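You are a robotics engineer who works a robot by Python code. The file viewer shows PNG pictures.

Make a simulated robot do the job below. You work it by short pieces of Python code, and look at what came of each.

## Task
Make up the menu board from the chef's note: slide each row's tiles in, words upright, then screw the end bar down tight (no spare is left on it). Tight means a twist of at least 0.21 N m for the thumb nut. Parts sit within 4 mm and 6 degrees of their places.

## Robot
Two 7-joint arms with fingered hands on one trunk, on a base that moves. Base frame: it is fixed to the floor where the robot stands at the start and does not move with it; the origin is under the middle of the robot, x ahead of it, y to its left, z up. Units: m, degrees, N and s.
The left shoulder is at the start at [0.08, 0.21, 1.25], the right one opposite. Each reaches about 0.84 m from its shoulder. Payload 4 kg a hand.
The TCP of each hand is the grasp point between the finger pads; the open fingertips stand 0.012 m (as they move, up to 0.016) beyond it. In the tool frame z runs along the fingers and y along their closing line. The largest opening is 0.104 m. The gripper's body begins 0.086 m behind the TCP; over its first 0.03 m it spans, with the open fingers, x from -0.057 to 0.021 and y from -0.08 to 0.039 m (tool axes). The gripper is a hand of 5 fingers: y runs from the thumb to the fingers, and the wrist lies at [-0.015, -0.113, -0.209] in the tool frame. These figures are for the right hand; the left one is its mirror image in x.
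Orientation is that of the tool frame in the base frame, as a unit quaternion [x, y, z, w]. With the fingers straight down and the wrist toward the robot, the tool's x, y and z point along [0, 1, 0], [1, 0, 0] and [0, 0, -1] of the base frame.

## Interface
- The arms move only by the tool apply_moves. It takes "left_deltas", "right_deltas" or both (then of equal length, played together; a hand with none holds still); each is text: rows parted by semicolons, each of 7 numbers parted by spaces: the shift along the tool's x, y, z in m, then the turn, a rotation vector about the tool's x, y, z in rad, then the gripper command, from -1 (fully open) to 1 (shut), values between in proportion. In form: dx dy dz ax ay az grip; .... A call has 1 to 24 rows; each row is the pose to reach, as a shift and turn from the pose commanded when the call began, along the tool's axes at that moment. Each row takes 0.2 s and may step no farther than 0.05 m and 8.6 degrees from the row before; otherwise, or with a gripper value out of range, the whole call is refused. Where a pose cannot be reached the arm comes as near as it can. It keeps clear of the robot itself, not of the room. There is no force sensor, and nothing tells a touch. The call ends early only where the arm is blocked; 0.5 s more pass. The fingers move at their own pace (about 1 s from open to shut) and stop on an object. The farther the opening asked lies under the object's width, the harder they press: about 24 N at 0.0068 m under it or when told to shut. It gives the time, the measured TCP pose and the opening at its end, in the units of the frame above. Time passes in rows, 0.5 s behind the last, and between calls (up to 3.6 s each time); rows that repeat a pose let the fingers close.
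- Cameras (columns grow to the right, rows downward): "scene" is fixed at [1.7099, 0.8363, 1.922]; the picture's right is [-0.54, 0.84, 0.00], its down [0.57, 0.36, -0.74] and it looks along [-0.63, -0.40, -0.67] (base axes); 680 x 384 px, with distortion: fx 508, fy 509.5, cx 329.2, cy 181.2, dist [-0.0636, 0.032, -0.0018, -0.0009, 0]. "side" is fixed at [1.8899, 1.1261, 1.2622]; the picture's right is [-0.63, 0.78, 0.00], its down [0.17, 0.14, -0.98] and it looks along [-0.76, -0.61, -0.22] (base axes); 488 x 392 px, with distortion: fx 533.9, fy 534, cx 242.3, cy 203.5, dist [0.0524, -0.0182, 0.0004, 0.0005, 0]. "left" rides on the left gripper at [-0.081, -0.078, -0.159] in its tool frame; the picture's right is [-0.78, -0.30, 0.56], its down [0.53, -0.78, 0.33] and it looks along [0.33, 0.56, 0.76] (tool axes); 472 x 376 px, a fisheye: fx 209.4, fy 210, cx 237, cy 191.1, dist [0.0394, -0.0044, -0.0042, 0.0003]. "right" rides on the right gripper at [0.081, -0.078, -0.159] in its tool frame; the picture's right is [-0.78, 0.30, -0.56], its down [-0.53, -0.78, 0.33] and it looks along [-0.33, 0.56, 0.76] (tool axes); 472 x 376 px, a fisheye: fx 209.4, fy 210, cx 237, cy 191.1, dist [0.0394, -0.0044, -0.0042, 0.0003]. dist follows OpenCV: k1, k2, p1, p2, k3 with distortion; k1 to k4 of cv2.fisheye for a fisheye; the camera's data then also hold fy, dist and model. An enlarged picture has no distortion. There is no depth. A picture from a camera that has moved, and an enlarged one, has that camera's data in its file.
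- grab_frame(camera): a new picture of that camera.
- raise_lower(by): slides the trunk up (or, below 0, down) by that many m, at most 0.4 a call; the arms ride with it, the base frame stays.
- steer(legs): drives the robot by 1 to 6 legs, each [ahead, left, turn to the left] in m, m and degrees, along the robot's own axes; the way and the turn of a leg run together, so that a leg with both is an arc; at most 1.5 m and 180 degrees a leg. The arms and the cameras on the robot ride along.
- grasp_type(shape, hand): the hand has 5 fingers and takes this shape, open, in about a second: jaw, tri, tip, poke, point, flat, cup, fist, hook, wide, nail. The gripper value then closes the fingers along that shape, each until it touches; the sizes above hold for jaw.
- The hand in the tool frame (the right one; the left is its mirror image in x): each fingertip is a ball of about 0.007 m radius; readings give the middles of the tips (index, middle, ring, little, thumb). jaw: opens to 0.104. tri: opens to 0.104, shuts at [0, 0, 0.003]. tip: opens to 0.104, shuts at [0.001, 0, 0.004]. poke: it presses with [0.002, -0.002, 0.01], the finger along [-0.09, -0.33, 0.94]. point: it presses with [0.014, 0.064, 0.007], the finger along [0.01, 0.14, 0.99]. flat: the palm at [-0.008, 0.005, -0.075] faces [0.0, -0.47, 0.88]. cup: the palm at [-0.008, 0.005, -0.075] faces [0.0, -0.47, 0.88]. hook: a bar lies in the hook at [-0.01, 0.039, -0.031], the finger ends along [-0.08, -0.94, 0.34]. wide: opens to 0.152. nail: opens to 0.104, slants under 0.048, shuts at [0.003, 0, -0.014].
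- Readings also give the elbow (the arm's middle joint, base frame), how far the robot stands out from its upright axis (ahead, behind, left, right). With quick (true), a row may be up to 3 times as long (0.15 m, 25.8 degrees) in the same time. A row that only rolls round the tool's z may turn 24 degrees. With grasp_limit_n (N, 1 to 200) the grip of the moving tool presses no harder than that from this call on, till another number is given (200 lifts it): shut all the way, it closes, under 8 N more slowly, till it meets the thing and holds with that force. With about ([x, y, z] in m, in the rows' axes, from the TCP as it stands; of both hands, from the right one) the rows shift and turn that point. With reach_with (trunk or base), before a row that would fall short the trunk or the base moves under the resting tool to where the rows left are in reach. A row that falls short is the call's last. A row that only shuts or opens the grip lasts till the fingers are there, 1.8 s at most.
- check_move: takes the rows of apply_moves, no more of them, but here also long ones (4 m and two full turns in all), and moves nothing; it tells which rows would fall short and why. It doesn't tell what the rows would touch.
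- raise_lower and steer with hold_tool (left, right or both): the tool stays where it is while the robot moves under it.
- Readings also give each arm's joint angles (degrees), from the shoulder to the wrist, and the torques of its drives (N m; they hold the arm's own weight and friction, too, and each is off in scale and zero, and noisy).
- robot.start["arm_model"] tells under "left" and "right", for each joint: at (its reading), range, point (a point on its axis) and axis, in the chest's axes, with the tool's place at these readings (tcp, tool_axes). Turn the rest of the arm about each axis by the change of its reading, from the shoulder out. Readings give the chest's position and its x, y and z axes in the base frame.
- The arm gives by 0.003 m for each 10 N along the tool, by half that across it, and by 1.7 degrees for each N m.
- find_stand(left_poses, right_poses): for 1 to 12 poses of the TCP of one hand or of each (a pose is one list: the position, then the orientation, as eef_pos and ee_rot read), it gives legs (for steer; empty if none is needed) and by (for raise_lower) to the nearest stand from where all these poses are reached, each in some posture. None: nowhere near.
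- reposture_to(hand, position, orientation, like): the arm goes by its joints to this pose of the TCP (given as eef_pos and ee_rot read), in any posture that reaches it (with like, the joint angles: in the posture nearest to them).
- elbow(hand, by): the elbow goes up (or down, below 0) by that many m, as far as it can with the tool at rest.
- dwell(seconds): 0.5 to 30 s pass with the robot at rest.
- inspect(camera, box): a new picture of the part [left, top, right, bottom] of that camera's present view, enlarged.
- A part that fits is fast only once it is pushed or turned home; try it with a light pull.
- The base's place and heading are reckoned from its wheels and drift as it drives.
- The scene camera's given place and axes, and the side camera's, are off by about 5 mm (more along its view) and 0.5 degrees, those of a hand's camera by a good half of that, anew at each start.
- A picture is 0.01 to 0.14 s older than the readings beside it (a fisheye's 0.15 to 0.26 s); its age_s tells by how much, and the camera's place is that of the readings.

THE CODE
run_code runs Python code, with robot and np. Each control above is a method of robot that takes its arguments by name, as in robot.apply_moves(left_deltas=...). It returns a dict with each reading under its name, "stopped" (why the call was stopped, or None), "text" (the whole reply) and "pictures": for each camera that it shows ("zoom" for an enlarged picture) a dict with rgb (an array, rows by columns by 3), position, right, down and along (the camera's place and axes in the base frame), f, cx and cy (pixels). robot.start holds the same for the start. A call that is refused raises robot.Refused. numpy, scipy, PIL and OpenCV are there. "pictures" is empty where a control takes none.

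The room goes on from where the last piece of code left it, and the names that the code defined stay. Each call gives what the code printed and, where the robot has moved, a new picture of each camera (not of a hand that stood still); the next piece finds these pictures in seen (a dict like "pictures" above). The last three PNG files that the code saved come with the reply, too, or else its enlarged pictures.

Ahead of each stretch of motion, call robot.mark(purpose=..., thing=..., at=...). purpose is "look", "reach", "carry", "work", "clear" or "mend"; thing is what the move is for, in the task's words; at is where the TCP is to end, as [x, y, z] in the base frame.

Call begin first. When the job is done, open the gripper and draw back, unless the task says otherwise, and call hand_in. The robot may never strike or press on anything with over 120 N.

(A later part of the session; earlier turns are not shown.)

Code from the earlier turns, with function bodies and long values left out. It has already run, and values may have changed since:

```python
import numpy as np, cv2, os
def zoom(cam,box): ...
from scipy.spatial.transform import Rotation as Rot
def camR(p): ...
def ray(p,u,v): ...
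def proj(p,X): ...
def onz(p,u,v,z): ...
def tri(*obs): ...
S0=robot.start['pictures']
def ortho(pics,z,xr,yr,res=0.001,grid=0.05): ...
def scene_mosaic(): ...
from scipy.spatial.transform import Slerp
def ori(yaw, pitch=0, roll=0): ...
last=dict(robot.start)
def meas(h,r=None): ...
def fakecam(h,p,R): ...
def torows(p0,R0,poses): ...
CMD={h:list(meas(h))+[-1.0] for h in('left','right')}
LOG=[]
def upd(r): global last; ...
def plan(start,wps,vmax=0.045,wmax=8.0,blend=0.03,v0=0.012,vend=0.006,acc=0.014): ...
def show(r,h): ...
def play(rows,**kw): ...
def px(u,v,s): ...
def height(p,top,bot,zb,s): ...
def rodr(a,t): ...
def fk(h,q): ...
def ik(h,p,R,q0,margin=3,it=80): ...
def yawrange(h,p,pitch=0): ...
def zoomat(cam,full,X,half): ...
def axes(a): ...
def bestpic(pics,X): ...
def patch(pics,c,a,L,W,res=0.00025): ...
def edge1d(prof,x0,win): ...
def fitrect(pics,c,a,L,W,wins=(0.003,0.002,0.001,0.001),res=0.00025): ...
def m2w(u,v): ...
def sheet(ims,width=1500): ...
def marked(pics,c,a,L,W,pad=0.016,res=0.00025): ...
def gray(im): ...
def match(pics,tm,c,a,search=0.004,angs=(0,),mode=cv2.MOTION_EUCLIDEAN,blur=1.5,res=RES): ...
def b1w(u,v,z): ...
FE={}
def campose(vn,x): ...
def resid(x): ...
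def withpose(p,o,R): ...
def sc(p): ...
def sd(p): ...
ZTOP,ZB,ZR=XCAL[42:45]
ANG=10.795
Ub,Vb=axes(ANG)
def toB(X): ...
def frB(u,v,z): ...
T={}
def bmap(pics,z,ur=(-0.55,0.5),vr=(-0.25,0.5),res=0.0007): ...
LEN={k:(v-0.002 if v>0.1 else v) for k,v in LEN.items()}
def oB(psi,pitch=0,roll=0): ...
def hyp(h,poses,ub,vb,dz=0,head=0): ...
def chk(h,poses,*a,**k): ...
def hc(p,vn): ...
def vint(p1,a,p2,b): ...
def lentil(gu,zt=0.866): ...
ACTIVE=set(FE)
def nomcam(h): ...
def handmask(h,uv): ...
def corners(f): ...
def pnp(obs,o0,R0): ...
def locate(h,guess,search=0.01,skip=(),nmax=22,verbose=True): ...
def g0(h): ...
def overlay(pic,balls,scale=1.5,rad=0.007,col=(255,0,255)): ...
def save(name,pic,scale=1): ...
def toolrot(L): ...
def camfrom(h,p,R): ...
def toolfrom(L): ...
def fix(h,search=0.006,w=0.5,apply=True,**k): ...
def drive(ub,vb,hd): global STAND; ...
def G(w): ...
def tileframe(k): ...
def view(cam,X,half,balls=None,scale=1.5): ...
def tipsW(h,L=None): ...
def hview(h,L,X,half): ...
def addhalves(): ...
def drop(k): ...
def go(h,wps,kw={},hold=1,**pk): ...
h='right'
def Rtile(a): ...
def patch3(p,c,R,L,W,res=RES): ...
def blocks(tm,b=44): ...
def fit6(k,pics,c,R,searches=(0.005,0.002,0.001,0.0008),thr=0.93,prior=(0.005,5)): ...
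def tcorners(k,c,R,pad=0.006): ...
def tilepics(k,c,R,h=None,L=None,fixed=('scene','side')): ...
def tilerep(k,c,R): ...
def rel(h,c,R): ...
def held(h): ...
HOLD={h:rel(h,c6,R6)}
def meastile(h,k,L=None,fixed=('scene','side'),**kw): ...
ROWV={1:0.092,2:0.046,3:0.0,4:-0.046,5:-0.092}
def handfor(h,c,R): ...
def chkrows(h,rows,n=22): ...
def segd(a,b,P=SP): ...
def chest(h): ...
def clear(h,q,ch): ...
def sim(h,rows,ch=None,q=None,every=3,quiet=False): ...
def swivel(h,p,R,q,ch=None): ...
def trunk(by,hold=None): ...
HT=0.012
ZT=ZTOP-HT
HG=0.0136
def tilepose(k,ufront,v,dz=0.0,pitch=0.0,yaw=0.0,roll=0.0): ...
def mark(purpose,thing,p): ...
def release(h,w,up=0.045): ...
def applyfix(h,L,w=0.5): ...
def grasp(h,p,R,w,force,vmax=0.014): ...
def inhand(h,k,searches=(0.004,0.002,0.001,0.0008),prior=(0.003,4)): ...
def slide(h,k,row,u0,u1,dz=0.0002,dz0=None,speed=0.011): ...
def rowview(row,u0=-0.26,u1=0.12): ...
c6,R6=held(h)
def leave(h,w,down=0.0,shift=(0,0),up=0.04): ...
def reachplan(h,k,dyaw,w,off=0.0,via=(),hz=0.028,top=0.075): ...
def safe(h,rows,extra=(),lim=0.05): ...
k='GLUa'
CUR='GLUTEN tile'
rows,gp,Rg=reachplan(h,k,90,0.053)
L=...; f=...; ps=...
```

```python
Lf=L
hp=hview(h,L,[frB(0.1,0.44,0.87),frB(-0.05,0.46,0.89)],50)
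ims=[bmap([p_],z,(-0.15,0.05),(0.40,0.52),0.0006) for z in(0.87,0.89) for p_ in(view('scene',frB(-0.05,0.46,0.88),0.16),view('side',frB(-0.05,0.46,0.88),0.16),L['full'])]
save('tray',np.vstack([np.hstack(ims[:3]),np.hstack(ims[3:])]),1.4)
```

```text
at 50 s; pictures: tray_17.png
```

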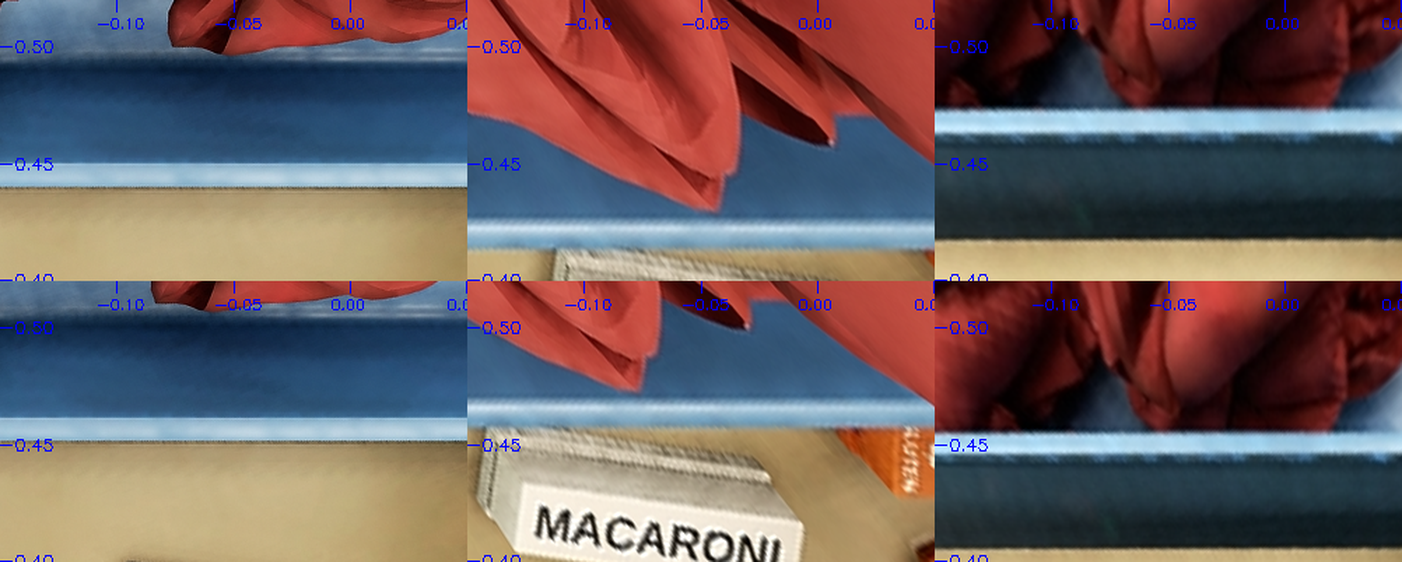

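```python
r=grasp(h,gp,Rg,0.030,12); drop(k); HOLD[h]=rel(h,T[k][0],Rtile(T[k][1])); ps=inhand(h,k)
def carryplan(h,k,row,uf,via=(),dz=0.010,lift=0.07):
    ph,Rh=handfor(h,*tilepose(k,uf,ROWV[row],dz))
    wps=[(CMD[h][0]+[0,0,lift],None,None)]+[(x_[0],x_[1],None) for x_ in via]+[(ph+[0,0,0.045],Rh,None),(ph,Rh,None,0.018)]
    return plan(CMD[h],wps,vmax=0.045,wmax=8.3,blend=0.04,v0=0.008,vend=0.003),ph,Rh
rows,ph,Rh=carryplan(h,k,1,0.078)
ex=[handfor(h,*tilepose(k,u_,ROWV[1]))+(0,) for u_ in(0.078,0.012)]+[(frB(0.02,0.092,ZB+0.022),oB(90,18),0),(frB(-0.025,0.092,ZB+0.022),oB(90,18),0)]
ok=safe(h,rows,ex); o=sim(h,rows+ex,every=3)
```

```text
right t 52.5 pos [1.1624 0.1603 0.8633] err mm [ 1.6 -5.1 -1.7] rot err [ 0.1  -0.24 -0.56] open 0.0355 q [48.6, 68.9, -111.5, 46.0, 64.3, -26.3, 36.3] 
[[0.0086, 0.0252, 0.0044], [-0.0085, 0.0254, 0.0036]] [0.0004, -0.0251, 0.0029]
 fit GLUa blocks [24] med 0.02 sd [0.39 0.28 0.7 ] [0.57 0.58 0.25]
  GLUa centre(B) [0.1014 0.3855 0.8626] yaw -91.41 rear up 0.11 top side up -0.69 front [0.1019 0.4055 0.8626] rear [0.1009 0.3655 0.8627]
  in hand [ 0.2 -0.4  2.3]
18 rows; every row is in reach ; clear 0.044 elbow min z 1.15 end [ 0.27 -0.15  1.15] [  88.   54. -112.   82.  116.  -60.  -97.] True
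0 True clear 0.129 elbow [0.21 0.02 1.23] [  49.   71. -111.   48.   66.  -28.   35.]
3 True clear 0.123 elbow [ 0.25 -0.    1.27] [  59.   78. -111.   64.   72.  -31.   24.]
6 True clear 0.090 elbow [ 0.29 -0.07  1.26] [  73.   76. -110.   76.   93.  -32.  -21.]
9 True clear 0.066 elbow [ 0.3  -0.12  1.23] [  84.   72. -107.   82.  105.  -45.  -56.]
12 True clear 0.059 elbow [ 0.31 -0.15  1.23] [  91.   71. -108.   87.  110.  -59.  -80.]
15 True clear 0.053 elbow [ 0.31 -0.16  1.22] [  93.   70. -111.   88.  109.  -64.  -91.]
18 True clear 0.044 elbow [ 0.3  -0.16  1.2 ] [  92.   65. -113.   83.  108.  -62.  -94.]
21 True clear 0.067 elbow [ 0.27 -0.15  1.15] [  88.   54. -112.   82.  116.  -60.  -97.]
at 52 s; pictures: scene, right, side, 323_zoom.png
```

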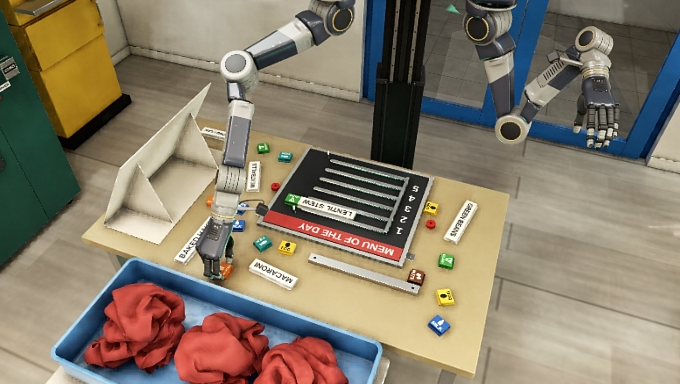

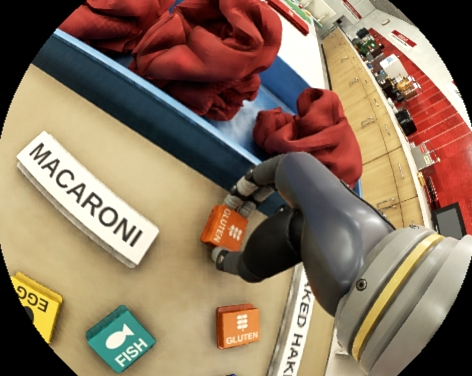

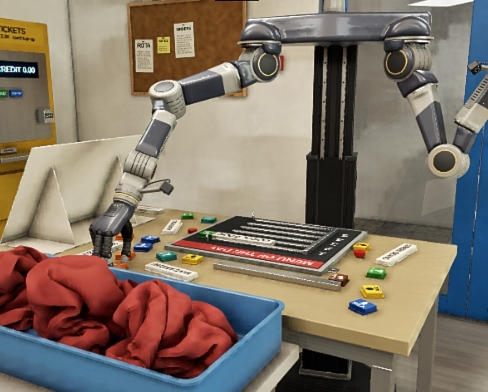

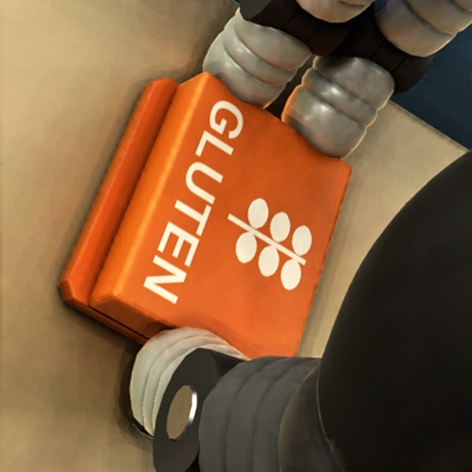

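```python
mark('carry',CUR,ph); r=play({h:rows+[rows[-1]]*3}); L=fix(h); ps=inhand(h,k)
c6,R6=held(h); ps2=tilepics(k,c6,R6); f=fit6(k,ps2,c6,R6,searches=(0.003,0.002,0.001),thr=0.9)
if f: tilerep(k,*f)
save('p',sheet([overlay(view('side',frB(0.08,0.09,ZB+0.02),0.06),tipsW(h)),overlay(ps[0],[])]))
```

```text
right t 56.8 pos [0.8739 0.1114 0.8878] err mm [ 2.4 -2.8 -1.9] rot err [ 0.18  0.01 -0.52] open 0.0356 q [92.5, 66.6, -112.8, 84.6, 107.9, -61.5, -92.6] 
right n 9 rms 0.12 worst MENU 0.2 sd mm [0.3  0.15 0.19]
 TCP(B) [0.098  0.0925 0.8895] minus cmd (u,v,z mm) [ 0.3  0.3 -0.2] rot [ 0.18  0.07 -0.22]
 fit GLUa blocks [22] med 0.02 sd [0.28 0.4  0.7 ] [0.64 0.61 0.3 ]
  GLUa centre(B) [0.0985 0.0922 0.8874] yaw 0.23 rear up 0.65 top side up -0.02 front [0.0785 0.0921 0.8872] rear [0.1185 0.0923 0.8876]
  in hand [ 0.3 -0.6  2. ]
 fit GLUa blocks [2, 19] med 0.04 sd [0.2  0.2  0.09] [0.36 0.34 0.32]
  GLUa centre(B) [0.0981 0.0923 0.8875] yaw 0.18 rear up 0.59 top side up -0.05 front [0.0781 0.0922 0.8873] rear [0.1181 0.0924 0.8877]
at 57 s; pictures: scene, right, side, p_18.png
```

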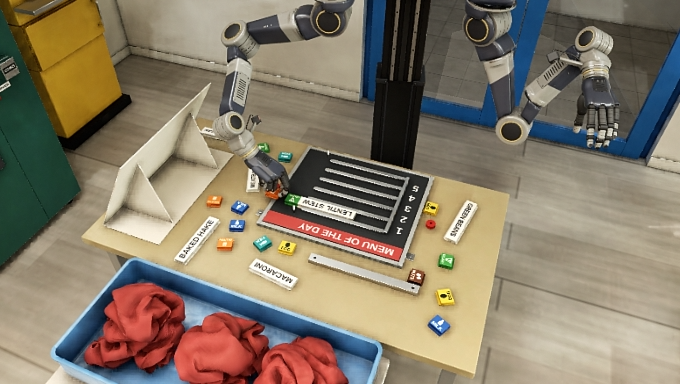

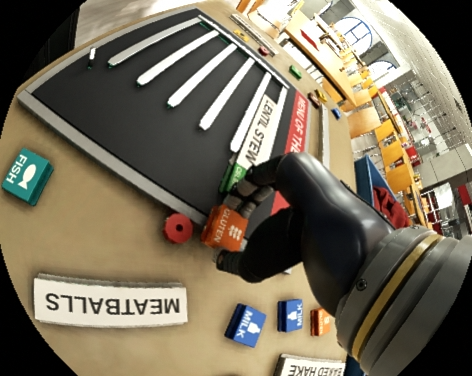

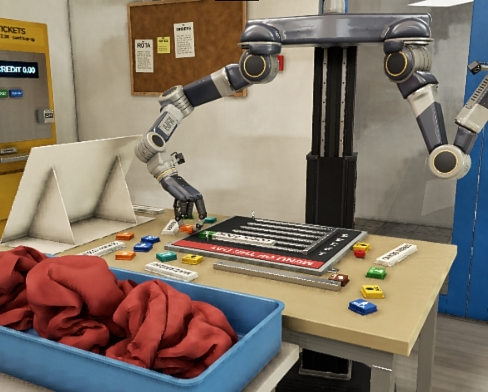

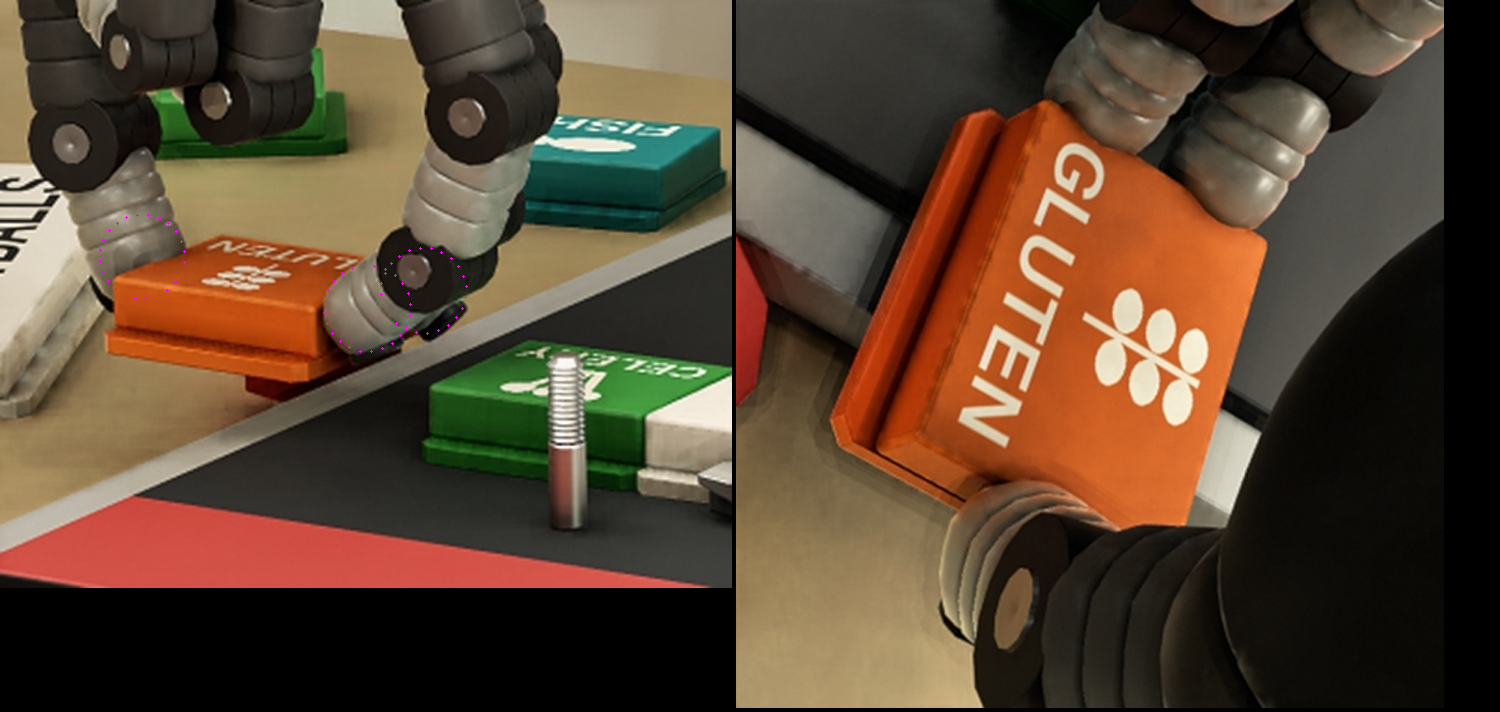

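```python
r=slide(h,k,1,0.077,0.013,dz=-0.0002,dz0=0.0008,speed=0.009)
def probe(k,uf,row,searches=(0.006,0.002,0.001),dv=0.0):
    c6,R6=tilepose(k,uf,ROWV[row]+dv); ps2=tilepics(k,c6,R6); f=fit6(k,ps2,c6,R6,searches=searches,thr=0.9,prior=(0.006,3))
    if f: tilerep(k,*f)
    return f
probe('LENTIL',-0.212,1); probe('CELb',-0.042,1); probe(k,0.013,1); ps=inhand(h,k)
save('p',sheet([overlay(view('side',frB(0.01,0.09,ZB+0.015),0.065),tipsW(h)),overlay(ps[0],[])]))
```

```text
right t 59.3 pos [0.8624 0.1754 0.8797] err mm [ 2.9 -2.9  0.5] rot err [ 0.29 -0.05 -0.18] open 0.036 q [87.5, 63.5, -115.1, 89.4, 102.6, -54.3, -83.0] 
 fit LENTIL blocks [138, 138] med 0.03 sd [0.03 0.02 0.02] [0.03 0.09 0.02]
  LENTIL centre(B) [-0.1286  0.0913  0.8773] yaw 0.14 rear up -0.02 top side up 0.11 front [-0.2136  0.0911  0.8774] rear [-0.0436  0.0915  0.8773]
 fit CELb blocks [20, 19] med 0.04 sd [0.07 0.06 0.06] [0.27 0.24 0.21]
  CELb centre(B) [-0.024   0.0922  0.8774] yaw -0.02 rear up -0.05 top side up -0.08 front [-0.044   0.0922  0.8774] rear [-0.004   0.0922  0.8774]
 fit GLUa blocks [2, 8] med 0.03 sd [0.3  0.26 0.1 ] [1.01 0.82 0.49]
  GLUa centre(B) [0.0322 0.0919 0.8787] yaw -0.21 rear up -0.71 top side up 1.18 front [0.0122 0.092  0.8789] rear [0.0522 0.0919 0.8784]
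 fit GLUa blocks [22] med 0.03 sd [0.31 0.44 0.75] [0.65 0.62 0.28]
  GLUa centre(B) [0.0332 0.0922 0.8771] yaw -0.51 rear up -0.51 top side up 1.07 front [0.0132 0.0924 0.8772] rear [0.0532 0.092  0.8769]
  in hand [ 0.1 -0.8  2.1]
at 59 s; pictures: scene, right, side, p_19.png
```

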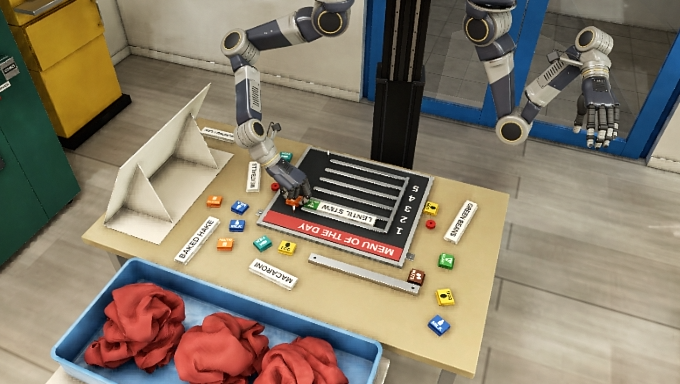

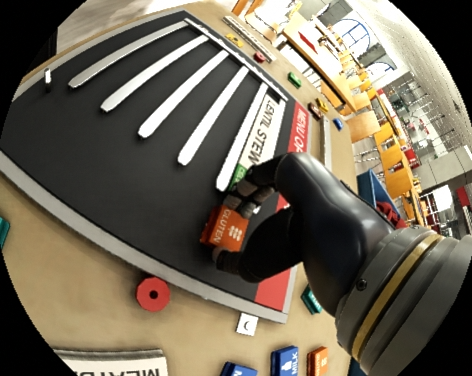

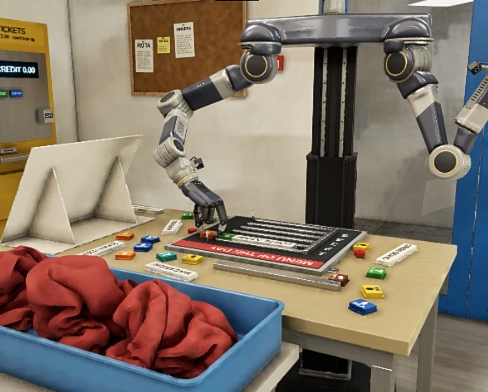

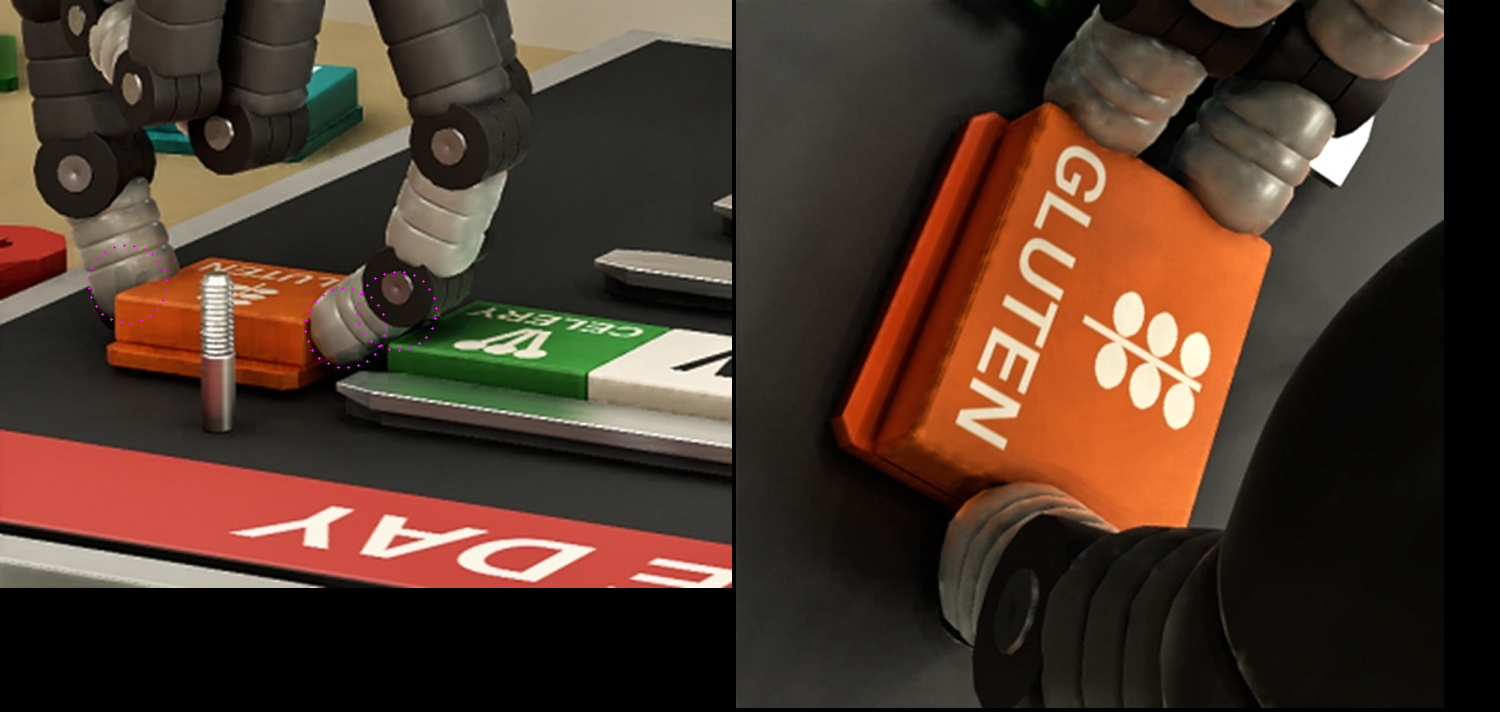

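```python
X=frB(-0.25,0.09,ZB+0.011); a1=view('scene',X,0.04); a2=view('side',X,0.04)
ims=[bmap([p_],z,(-0.28,-0.2),(0.06,0.135),0.00017) for z in(ZB+0.010,ZB+0.012) for p_ in(a1,a2)]
save('stop',np.vstack([np.hstack(ims[:2]),np.hstack(ims[2:])]))
```

```text
at 59 s; pictures: stop_20.png
```

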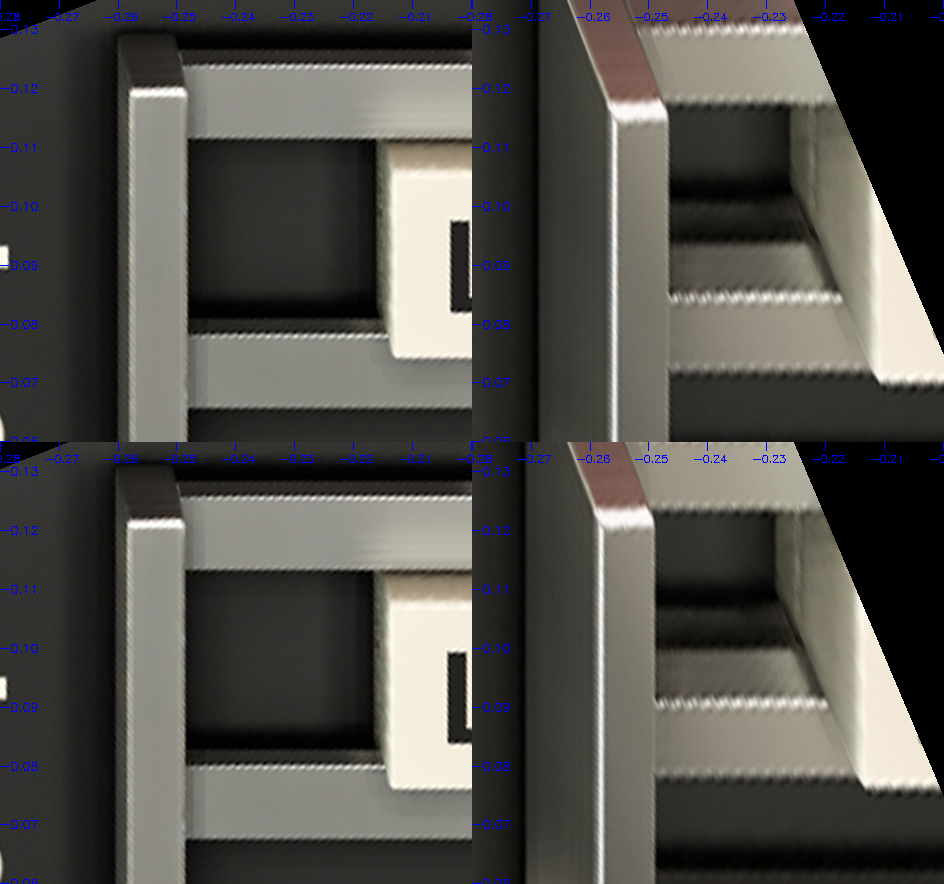

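```python
def thumbpush(h,row,down,uend=0.0052,w=0.048,pitch=15):
    p,R,g=CMD[h]; p=p-[0,0,down]; tb=np.array([0,-0.0317,0.003]); b0=p+R.apply(tb); B=toB(b0)
    mark('work','push row %d home'%row,frB(uend-0.03,ROWV[row],B[2]+0.011))
    rows=[(p,R,g),(p,R,G(w))]
    Re=oB(90,pitch); sl=Slerp([0,1],Rot.concatenate([R,Re])); b1=frB(B[0],ROWV[row],B[2])
    for t in(0.3,0.7,1.0): Rt=sl(t); rows.append((b0+(b1-b0)*t-Rt.apply(tb),Rt,G(w)))
    rows+=plan(rows[-1],[(frB(0.03,ROWV[row],B[2])-Re.apply(tb),Re,None,0.007),(frB(uend,ROWV[row],B[2])-Re.apply(tb),Re,None,0.009)],v0=0.004,vend=0.002,acc=0.002,blend=0.001)
    print('thumb from',B,len(rows)); return play({h:rows})
r=thumbpush(h,1,0.0018); print(r['right_fingertips'])
probe('LENTIL',-0.2485,1); probe('CELb',-0.079,1); probe(k,-0.039,1)
save('p',sheet([overlay(view('side',frB(-0.005,0.09,ZB+0.015),0.065),tipsW(h)),rowview(1)]))
```

```text
thumb from [0.0641 0.0921 0.874 ] 15
right t 63.6 pos [0.8517 0.2308 0.885 ] err mm [ 3.2 -3.5 -0.1] rot err [-0.2  -0.36 -0.31] open 0.0492 q [87.4, 55.3, -112.0, 84.8, 112.0, -57.4, -92.6] 
[[0.0093, 0.0306, 0.0042], [-0.009, 0.0317, 0.0042], [-0.0253, -0.0068, -0.0547], [-0.0359, -0.0087, -0.0617], [0.0012, -0.0327, 0.0027]]
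 fit LENTIL blocks [138, 138] med 0.05 sd [0.03 0.02 0.02] [0.03 0.09 0.03]
  LENTIL centre(B) [-0.1632  0.0918  0.8774] yaw 0.34 rear up 0.01 top side up 0.12 front [-0.2482  0.0913  0.8774] rear [-0.0782  0.0923  0.8775]
 fit CELb blocks [7, 16] med 0.05 sd [0.12 0.09 0.07] [0.39 0.31 0.33]
  CELb centre(B) [-0.0586  0.0919  0.8773] yaw 0.10 rear up -0.02 top side up -0.14 front [-0.0786  0.0919  0.8773] rear [-0.0386  0.092   0.8773]
 fit GLUa blocks [8, 24] med 0.04 sd [0.1  0.08 0.06] [0.24 0.27 0.23]
  GLUa centre(B) [-0.0185  0.0918  0.8774] yaw 0.51 rear up 0.06 top side up 0.03 front [-0.0385  0.0917  0.8774] rear [0.0015 0.092  0.8774]
at 64 s; pictures: scene, right, side, p_21.png
```

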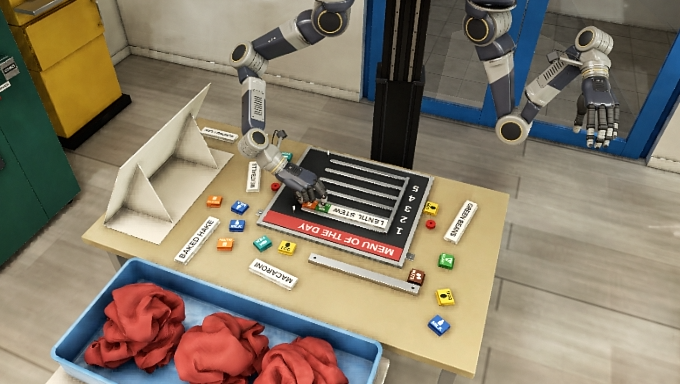

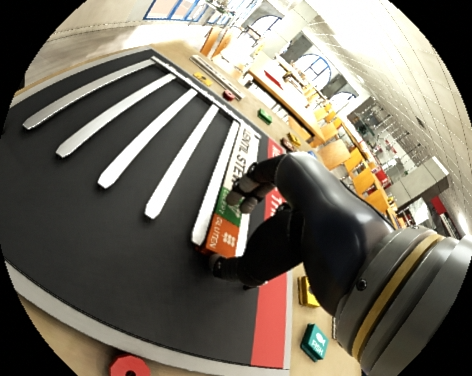

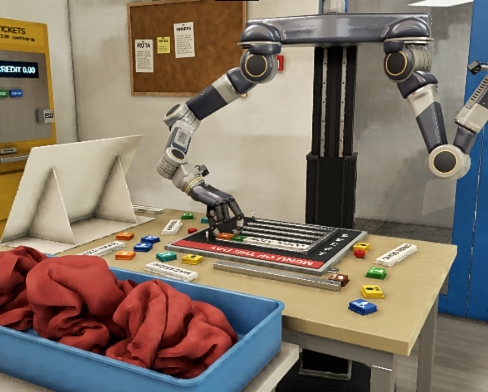

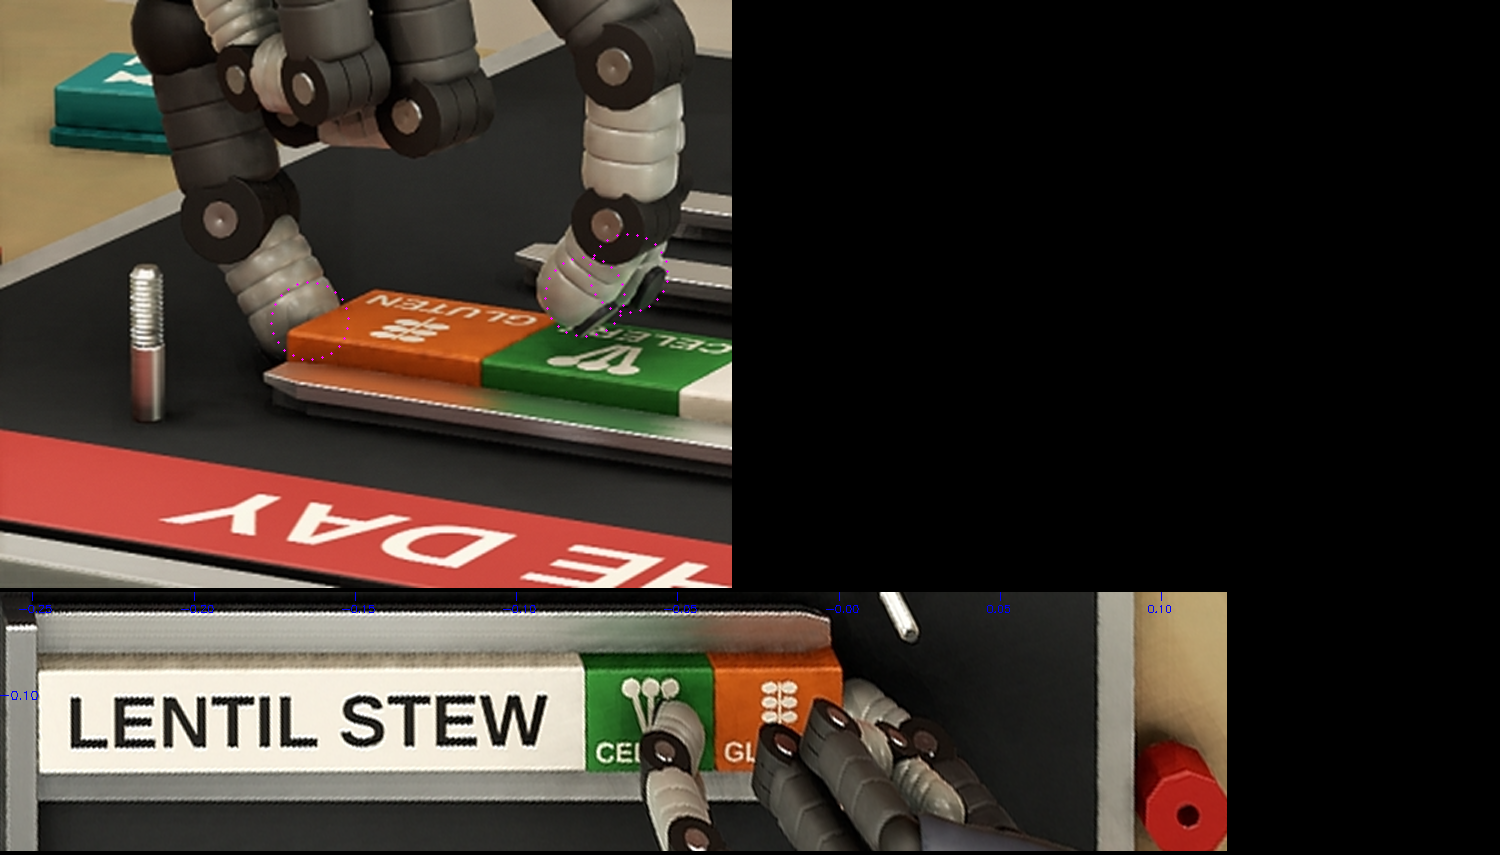

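```python
def chestat(ub,vb,hd,z):
    ch=chest('right'); x,y,th=last['robot x, y, heading']; Rn=Rot.from_euler('z',ANG+hd,degrees=True)
    return frB(ub,vb,0)+Rn.apply([0.003,0,0])+[0,0,z],Rn
def job(k,dyaw,psi,row,off,u0,u1,start):
    c,a,u,v=tileframe(k); gp=np.r_[(c+u*off)[:2],ZT+HG]; ya=(a-ANG+dyaw+180)%360-180; vv=ROWV[row]
    def turn(p0,y0,p1,y1):
        n=max(1,int(abs(y1-y0)//60)+1); return [(p0+(p1-p0)*t/n,oB(y0+(y1-y0)*t/n),0) for t in range(1,n+1)]
    p0,y0=start; up=np.array([0,0,0.07]); pl=frB(u0,vv,ZB+HG); pe=frB(u1,vv,ZB+HG)
    wps=turn(p0,y0,gp+up,ya)+[(gp,oB(ya),0),(gp+up,oB(ya),0)]+turn(gp+up,ya,pl+up,psi)+[(pl,oB(psi),0),(pe,oB(psi),0),(pe+up*0.6,oB(psi),0)]
    return plan((p0,oB(y0),0),wps,blend=0.002,vend=0.04,v0=0.04),(pe+up*0.6,psi)
J={'MAC':('MAC',0,0,2,0.04,0.11,0.02),'GLUb':('GLUb',0,0,2,0,0.075,0.02),'MILKc':('MILKc',0,0,2,0,0.07,0.02),'EGGa':('EGGa',90,90,2,0,0.085,-0.02),
'HAKE':('HAKE',0,0,3,0.055,0.145,0.02),'FISHb':('FISHb',0,0,3,0,0.075,0.02),'CELa':('CELa',-90,-90,3,0,0.085,-0.02),
'MEAT':('MEAT',0,0,4,0.04,0.11,0.02),'EGGc':('EGGc',90,90,4,0,0.09,0.03),'CELc':('CELc',0,0,4,0,0.08,0.02),'GLUc':('GLUc',90,90,4,0,0.085,-0.02),
'FLAN':('FLAN',0,0,5,0.04,0.11,0.035),'NUTS':('NUTS',0,0,5,0,0.09,0.04),'EGGb':('EGGb',-90,-90,5,0,0.095,0.03),'MILKb':('MILKb',90,90,5,0,0.09,-0.02)}
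def trial(stand,keys,q=None,start=None):
    ch=chestat(*stand); q=np.array(last['right_joint angles']) if q is None else q; start=start or (frB(0.0,0.09,0.93),90); out=[]
    q,_=ik('right',ch[1].inv().apply(start[0]-ch[0]),ch[1].inv()*oB(start[1]),q,it=200)
    for kk in keys:
        rows,start=job(*J[kk],start); o=sim('right',rows,ch,q,quiet=True); q=o[-1][2]
        bad=[i for i,x_ in enumerate(o) if not x_[3]]
        out.append('%s%s c%.2f z%.2f J1=%d'%(kk,'!%d-%d/%d'%(bad[0],bad[-1],len(o)) if bad else '',min(x_[0] for x_ in o),min(x_[1][2] for x_ in o),max(x_[2][0] for x_ in o)))
    print(stand,' | '.join(out)); return q,start
print(chest('right')[0],chestat(-0.1505,-0.3268,14.3,1.32)[0])
for st in[(-0.153,-0.325,14.3,1.32),(-0.18,-0.33,0,1.30),(-0.18,-0.31,0,1.32),(-0.2,-0.36,0,1.28)]:
    trial(st,['MAC','GLUb','MILKc','EGGa','HAKE','FISHb','CELa'])
```

```text
[0.4138 0.2879 1.3187] [0.4163 0.2808 1.32  ]
(-0.153, -0.325, 14.3, 1.32) MAC!23-25/27 c0.06 z1.17 J1=104 | GLUb!17-18/20 c0.07 z1.16 J1=104 | MILKc!12-13/15 c0.06 z1.16 J1=104 | EGGa c0.06 z1.06 J1=104 | HAKE!35-42/43 c0.08 z1.08 J1=104 | FISHb!0-13/14 c0.12 z1.17 J1=104 | CELa!0-22/31 c0.06 z1.02 J1=85
(-0.18, -0.33, 0, 1.3) MAC c0.07 z1.15 J1=88 | GLUb c0.08 z1.15 J1=84 | MILKc c0.06 z1.14 J1=86 | EGGa!11-14/33 c0.07 z1.10 J1=80 | HAKE c0.09 z1.03 J1=104 | FISHb!1-7/14 c0.14 z1.16 J1=104 | CELa!29-30/31 c0.09 z1.05 J1=74
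(-0.18, -0.31, 0, 1.32) MAC c0.08 z1.14 J1=97 | GLUb c0.07 z1.13 J1=96 | MILKc c0.07 z1.12 J1=100 | EGGa!11-13/33 c0.09 z1.03 J1=88 | HAKE c0.09 z1.02 J1=94 | FISHb c0.17 z1.05 J1=86 | CELa c0.22 z1.11 J1=102
(-0.2, -0.36, 0, 1.28) MAC c0.09 z1.18 J1=81 | GLUb c0.10 z1.19 J1=76 | MILKc c0.08 z1.18 J1=77 | EGGa!11-14/33 c0.07 z1.14 J1=74 | HAKE c0.09 z1.09 J1=104 | FISHb!3-6/14 c0.13 z1.15 J1=104 | CELa!30-30/31 c0.10 z1.14 J1=60
at 64 s; pictures: none, as the robot has not moved
```

```python
for st in[(-0.2,-0.31,0,1.27),(-0.2,-0.30,0,1.29),(-0.2,-0.31,3,1.30),(-0.2,-0.32,-5,1.25)]:
    q_,s_=trial(st,['MAC','GLUb','MILKc','EGGa','HAKE','FISHb','CELa'])
print()
for st in[(-0.2,-0.31,0,1.38),(-0.15,-0.40,0,1.30),(-0.12,-0.40,-15,1.30),(-0.18,-0.38,-10,1.30),(-0.2,-0.36,0,1.25)]:
    trial(st,['MEAT','EGGc','CELc','GLUc','FLAN','NUTS','EGGb','MILKb'],q=q_,start=s_)
```

```text
(-0.2, -0.31, 0, 1.27) MAC c0.07 z1.14 J1=95 | GLUb c0.07 z1.14 J1=92 | MILKc c0.07 z1.12 J1=95 | EGGa c0.07 z1.07 J1=86 | HAKE c0.09 z1.00 J1=104 | FISHb!1-7/14 c0.14 z1.18 J1=104 | CELa!28-30/31 c0.08 z1.04 J1=77
(-0.2, -0.3, 0, 1.29) MAC c0.08 z1.13 J1=100 | GLUb c0.07 z1.13 J1=99 | MILKc c0.07 z1.11 J1=103 | EGGa c0.09 z1.03 J1=89 | HAKE c0.09 z0.99 J1=104 | FISHb!3-6/14 c0.17 z1.01 J1=104 | CELa c0.22 z1.08 J1=94
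(-0.2, -0.31, 3, 1.3) MAC c0.08 z1.14 J1=104 | GLUb c0.08 z1.14 J1=103 | MILKc c0.08 z1.14 J1=104 | EGGa c0.09 z1.05 J1=92 | HAKE c0.09 z1.00 J1=104 | FISHb c0.17 z1.02 J1=104 | CELa c0.22 z1.10 J1=97
(-0.2, -0.32, -5, 1.25) MAC c0.07 z1.16 J1=81 | GLUb c0.07 z1.17 J1=76 | MILKc c0.06 z1.16 J1=76 | EGGa!12-13/33 c0.06 z1.11 J1=73 | HAKE c0.09 z1.07 J1=104 | FISHb!3-6/14 c0.11 z1.13 J1=104 | CELa!28-30/31 c0.09 z1.15 J1=48

(-0.2, -0.31, 0, 1.38) MEAT!11-21/22 c0.09 z1.21 J1=104 | EGGc!0-19/40 c0.10 z1.08 J1=104 | CELc c0.12 z1.10 J1=39 | GLUc!30-34/38 c0.08 z1.08 J1=104 | FLAN!22-26/27 c0.02 z1.08 J1=58 | NUTS!0-30/31 c0.19 z1.15 J1=-10 | EGGb!0-26/27 c0.23 z1.20 J1=-88 | MILKb!27-35/36 c0.10 z1.08 J1=-31
(-0.15, -0.4, 0, 1.3) MEAT c0.09 z1.20 J1=74 | EGGc!10-13/40 c0.07 z1.15 J1=76 | CELc c0.11 z1.15 J1=104 | GLUc c0.07 z1.14 J1=82 | FLAN!9-26/27 c0.02 z1.11 J1=104 | NUTS!0-30/31 c0.22 z1.00 J1=104 | EGGb!0-1/27 c0.23 z1.00 J1=104 | MILKb!2-25/36 c0.09 z1.00 J1=104
(-0.12, -0.4, -15, 1.3) MEAT c0.09 z1.22 J1=38 | EGGc!9-15/40 c0.08 z1.21 J1=28 | CELc c0.11 z1.21 J1=59 | GLUc c0.07 z1.20 J1=50 | FLAN!17-26/27 c0.02 z1.02 J1=91 | NUTS!0-30/31 c0.24 z1.00 J1=104 | EGGb!0-0/27 c0.23 z1.00 J1=91 | MILKb!3-26/36 c0.09 z1.00 J1=104
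(-0.18, -0.38, -10, 1.3) MEAT c0.09 z1.23 J1=61 | EGGc!10-13/40 c0.09 z1.20 J1=49 | CELc c0.12 z1.21 J1=84 | GLUc c0.08 z1.19 J1=69 | FLAN!19-26/27 c0.02 z1.16 J1=102 | NUTS!0-30/31 c0.21 z1.00 J1=104 | EGGb!0-2/27 c0.23 z1.00 J1=88 | MILKb!2-25/36 c0.09 z1.00 J1=104
(-0.2, -0.36, 0, 1.25) MEAT c0.09 z1.20 J1=90 | EGGc c0.08 z1.14 J1=90 | CELc!10-32/33 c0.08 z1.19 J1=104 | GLUc!0-27/38 c0.08 z0.95 J1=104 | FLAN!6-26/27 c0.01 z1.27 J1=104 | NUTS!0-29/31 c0.16 z1.18 J1=104 | EGGb!0-0/27 c0.20 z0.95 J1=94 | MILKb!2-33/36 c0.10 z0.95 J1=104
at 64 s; pictures: none, as the robot has not moved
```

```python
def retreat(h,to,Rto,w):
    p,R,g=CMD[h]; mark('clear','row',to)
    return plan(CMD[h],[(p+Ub*0.008+[0,0,0.004],R,None,0.008),(p+Ub*0.012+[0,0,0.045],R,None),(to,Rto,G(w))],vmax=0.045,wmax=8.3,blend=0.02,v0=0.004,vend=0.01)
rows=retreat(h,frB(-0.06,0.24,0.965),oB(15),0.044)
if safe(h,rows):
    r=play({h:rows}); r=drive(-0.20,-0.31,2); L=fix(h,search=0.02,w=1.0)
```

```text
14 rows; every row is in reach ; clear 0.061 elbow min z 1.16 end [ 0.24 -0.03  1.19] [ 60.  64. -99.  97.  36. -58.  48.] True
right t 66.8 pos [0.9904 0.2927 0.9638] err mm [ 3.1 -4.1 -1.2] rot err [ 0.19 -0.12 -0.63] open 0.0444 q [60.8, 62.0, -98.0, 97.6, 34.8, -58.7, 47.5] 
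leg [0.0234 0.0467] -11.805000000000001 now [-0.2016 -0.3099  0.    ] 2.005000000000001 None
left t 68.1 pos [0.6676 0.8467 1.1719] err mm [-1.8 -6.4  0.5] rot err [ 0.26 -0.21  0.33] open 0.1039 q [54.7, 33.7, 17.0, 118.9, 49.6, -115.9, -33.6] 
right t 68.1 pos [0.9869 0.2231 0.9639] err mm [ 1.2 -9.3 -1.1] rot err [ 0.27 -0.21 -0.35] open 0.0444 q [61.0, 62.0, -98.1, 97.8, 34.7, -58.8, 47.4] 
right n 9 rms 0.22 worst holeB 0.57 sd mm [0.89 0.38 0.57]
 TCP(B) [0.0027 0.225  0.9668] minus cmd (u,v,z mm) [-0.2 -1.4  1.8] rot [ 0.09  0.18 -0.11]
at 68 s; pictures: scene, right, left, side, 382_zoom.png, 383_zoom.png, 384_zoom.png
```

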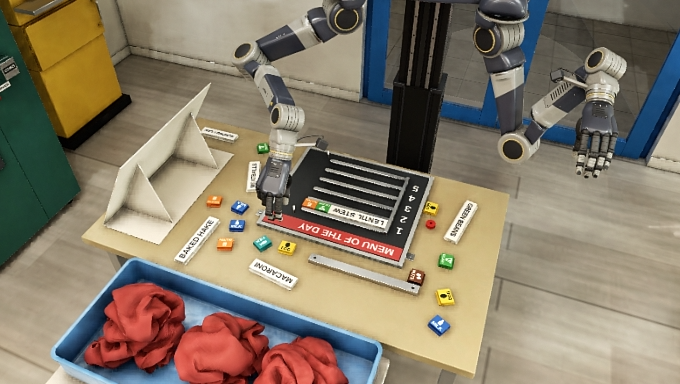

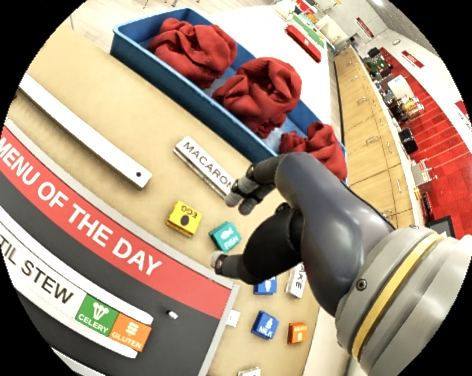

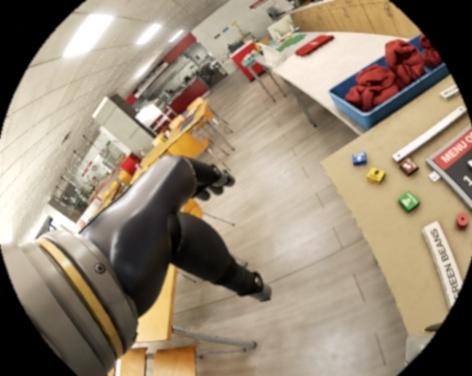

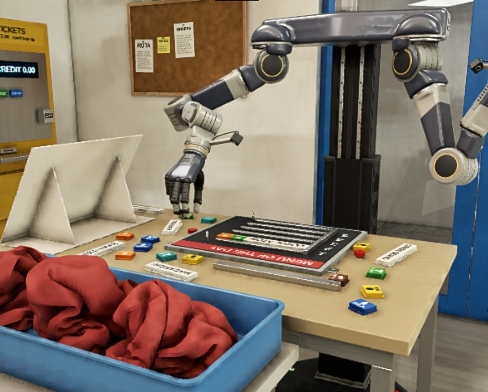

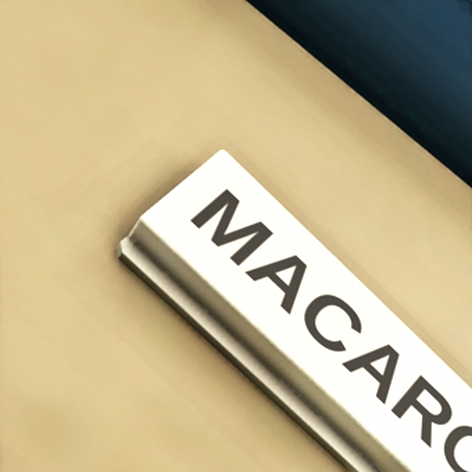

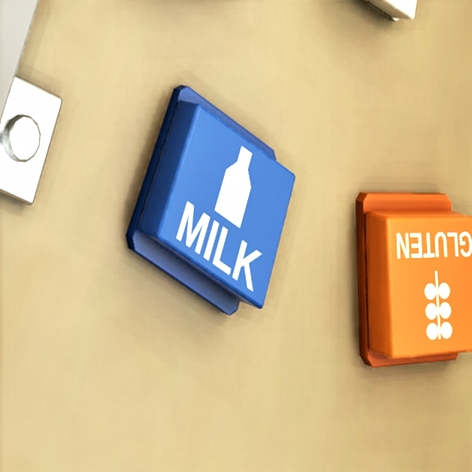

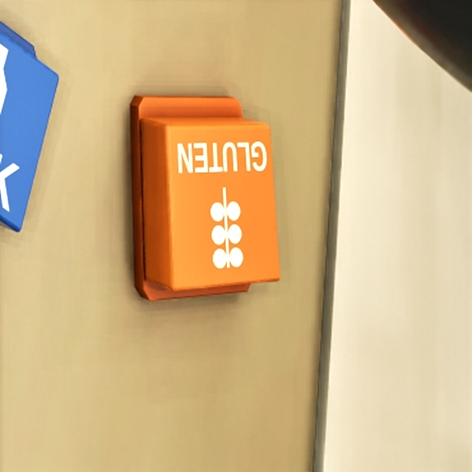

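```python
def register(k,uf,row):
    f=probe(k,uf,row,searches=(0.003,0.001,0.0008))
    if f is None: return
    c,R=f; M=R.as_matrix(); a=np.degrees(np.arctan2(M[1,1],M[0,1])); c=np.r_[c[:2],ZB+HT]; T[k]=[c,a]; u,v=axes(a)
    if LEN[k]>0.1:
        for nm,sg in(('_f',-1),('_r',1)): FE[k+nm].update(c=c+u*sg*(LEN[k]/2-0.022),a=a); ACTIVE.add(k+nm)
    else: FE[k].update(c=c,a=a); ACTIVE.add(k)
for k_,uf in(('LENTIL',-0.2482),('CELb',-0.0786),('GLUa',-0.0385)): register(k_,uf,1)
ACTIVE-={'holeA','holeB'}
k='MAC'; CUR='MACARONI tile'
rows,gp,Rg=reachplan(h,k,0,0.044,off=0.039,top=0.06)
if safe(h,rows,[(gp,Rg,0)]):
    mark('reach',CUR,gp); r=play({h:rows+[rows[-1]]*3}); L=fix(h)
    r=grasp(h,gp,Rg,0.022,24); drop(k); HOLD[h]=rel(h,T[k][0],Rtile(T[k][1])); ps=inhand(h,k)
    rows,ph,Rh=carryplan(h,k,2,0.007,dz=0.022)
    ex=[handfor(h,*tilepose(k,u_,ROWV[2]))+(0,) for u_ in(0.005,-0.083)]
    ok=safe(h,rows,ex)
    save('p',sheet([overlay(p_,[]) for p_ in ps]))
```

```text
fit LENTIL blocks [138, 138] med 0.05 sd [0.03 0.02 0.02] [0.03 0.09 0.03]
  LENTIL centre(B) [-0.1632  0.0918  0.8774] yaw 0.34 rear up 0.01 top side up 0.14 front [-0.2482  0.0913  0.8774] rear [-0.0782  0.0923  0.8775]
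 fit CELb blocks [22, 22] med 0.02 sd [0.06 0.05 0.05] [0.21 0.23 0.17]
  CELb centre(B) [-0.0585  0.0919  0.8773] yaw 0.13 rear up -0.02 top side up -0.01 front [-0.0785  0.0919  0.8773] rear [-0.0385  0.0919  0.8773]
 fit GLUa blocks [24, 24] med 0.03 sd [0.06 0.05 0.05] [0.21 0.23 0.18]
  GLUa centre(B) [-0.0184  0.0919  0.8774] yaw 0.59 rear up 0.11 top side up 0.08 front [-0.0384  0.0917  0.8773] rear [0.0016 0.0921 0.8774]
6 rows; every row is in reach ; clear 0.095 elbow min z 1.16 end [ 0.16 -0.02  1.16] [ 36.  57. -91.  55.  33. -44.  50.] True
right t 70.0 pos [1.1038 0.235  0.8913] err mm [ 2.  -6.  -1.7] rot err [ 0.16  0.   -0.37] open 0.0444 q [37.9, 59.3, -89.7, 59.8, 34.3, -47.4, 50.2] 
right n 4 rms 0.05 worst GLUb 0.08 sd mm [1.13 0.54 0.6 ]
 TCP(B) [0.0167 0.3419 0.8936] minus cmd (u,v,z mm) [ 0.5 -0.2  0.6] rot [-0.21  0.25  0.01]
right t 72.0 pos [1.106  0.2354 0.8629] err mm [ 4.2 -5.6 -2.1] rot err [-0.15 -0.33 -0.29] open 0.0296 q [36.0, 56.6, -89.7, 55.2, 31.5, -43.8, 51.0] 
[[0.0081, 0.022, 0.003], [-0.0083, 0.0227, 0.0041]] [0.0001, -0.0214, 0.0024]
 fit MAC blocks [66, 58] med 0.05 sd [0.05 0.02 0.11] [0.13 0.24 0.07]
  MAC centre(B) [-0.0232  0.3485  0.8644] yaw -8.20 rear up -0.68 top side up -1.91 front [-0.0875  0.3578  0.8652] rear [0.0411 0.3392 0.8636]
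  in hand [39.9  0.8  0.6]
14 rows; every row is in reach ; clear 0.095 elbow min z 1.16 end [ 0.24 -0.28  1.16] [ 102.   54. -141.  116.   -3.  -49.   61.] True
at 72 s; pictures: scene, right, left, side, p_22.png
```

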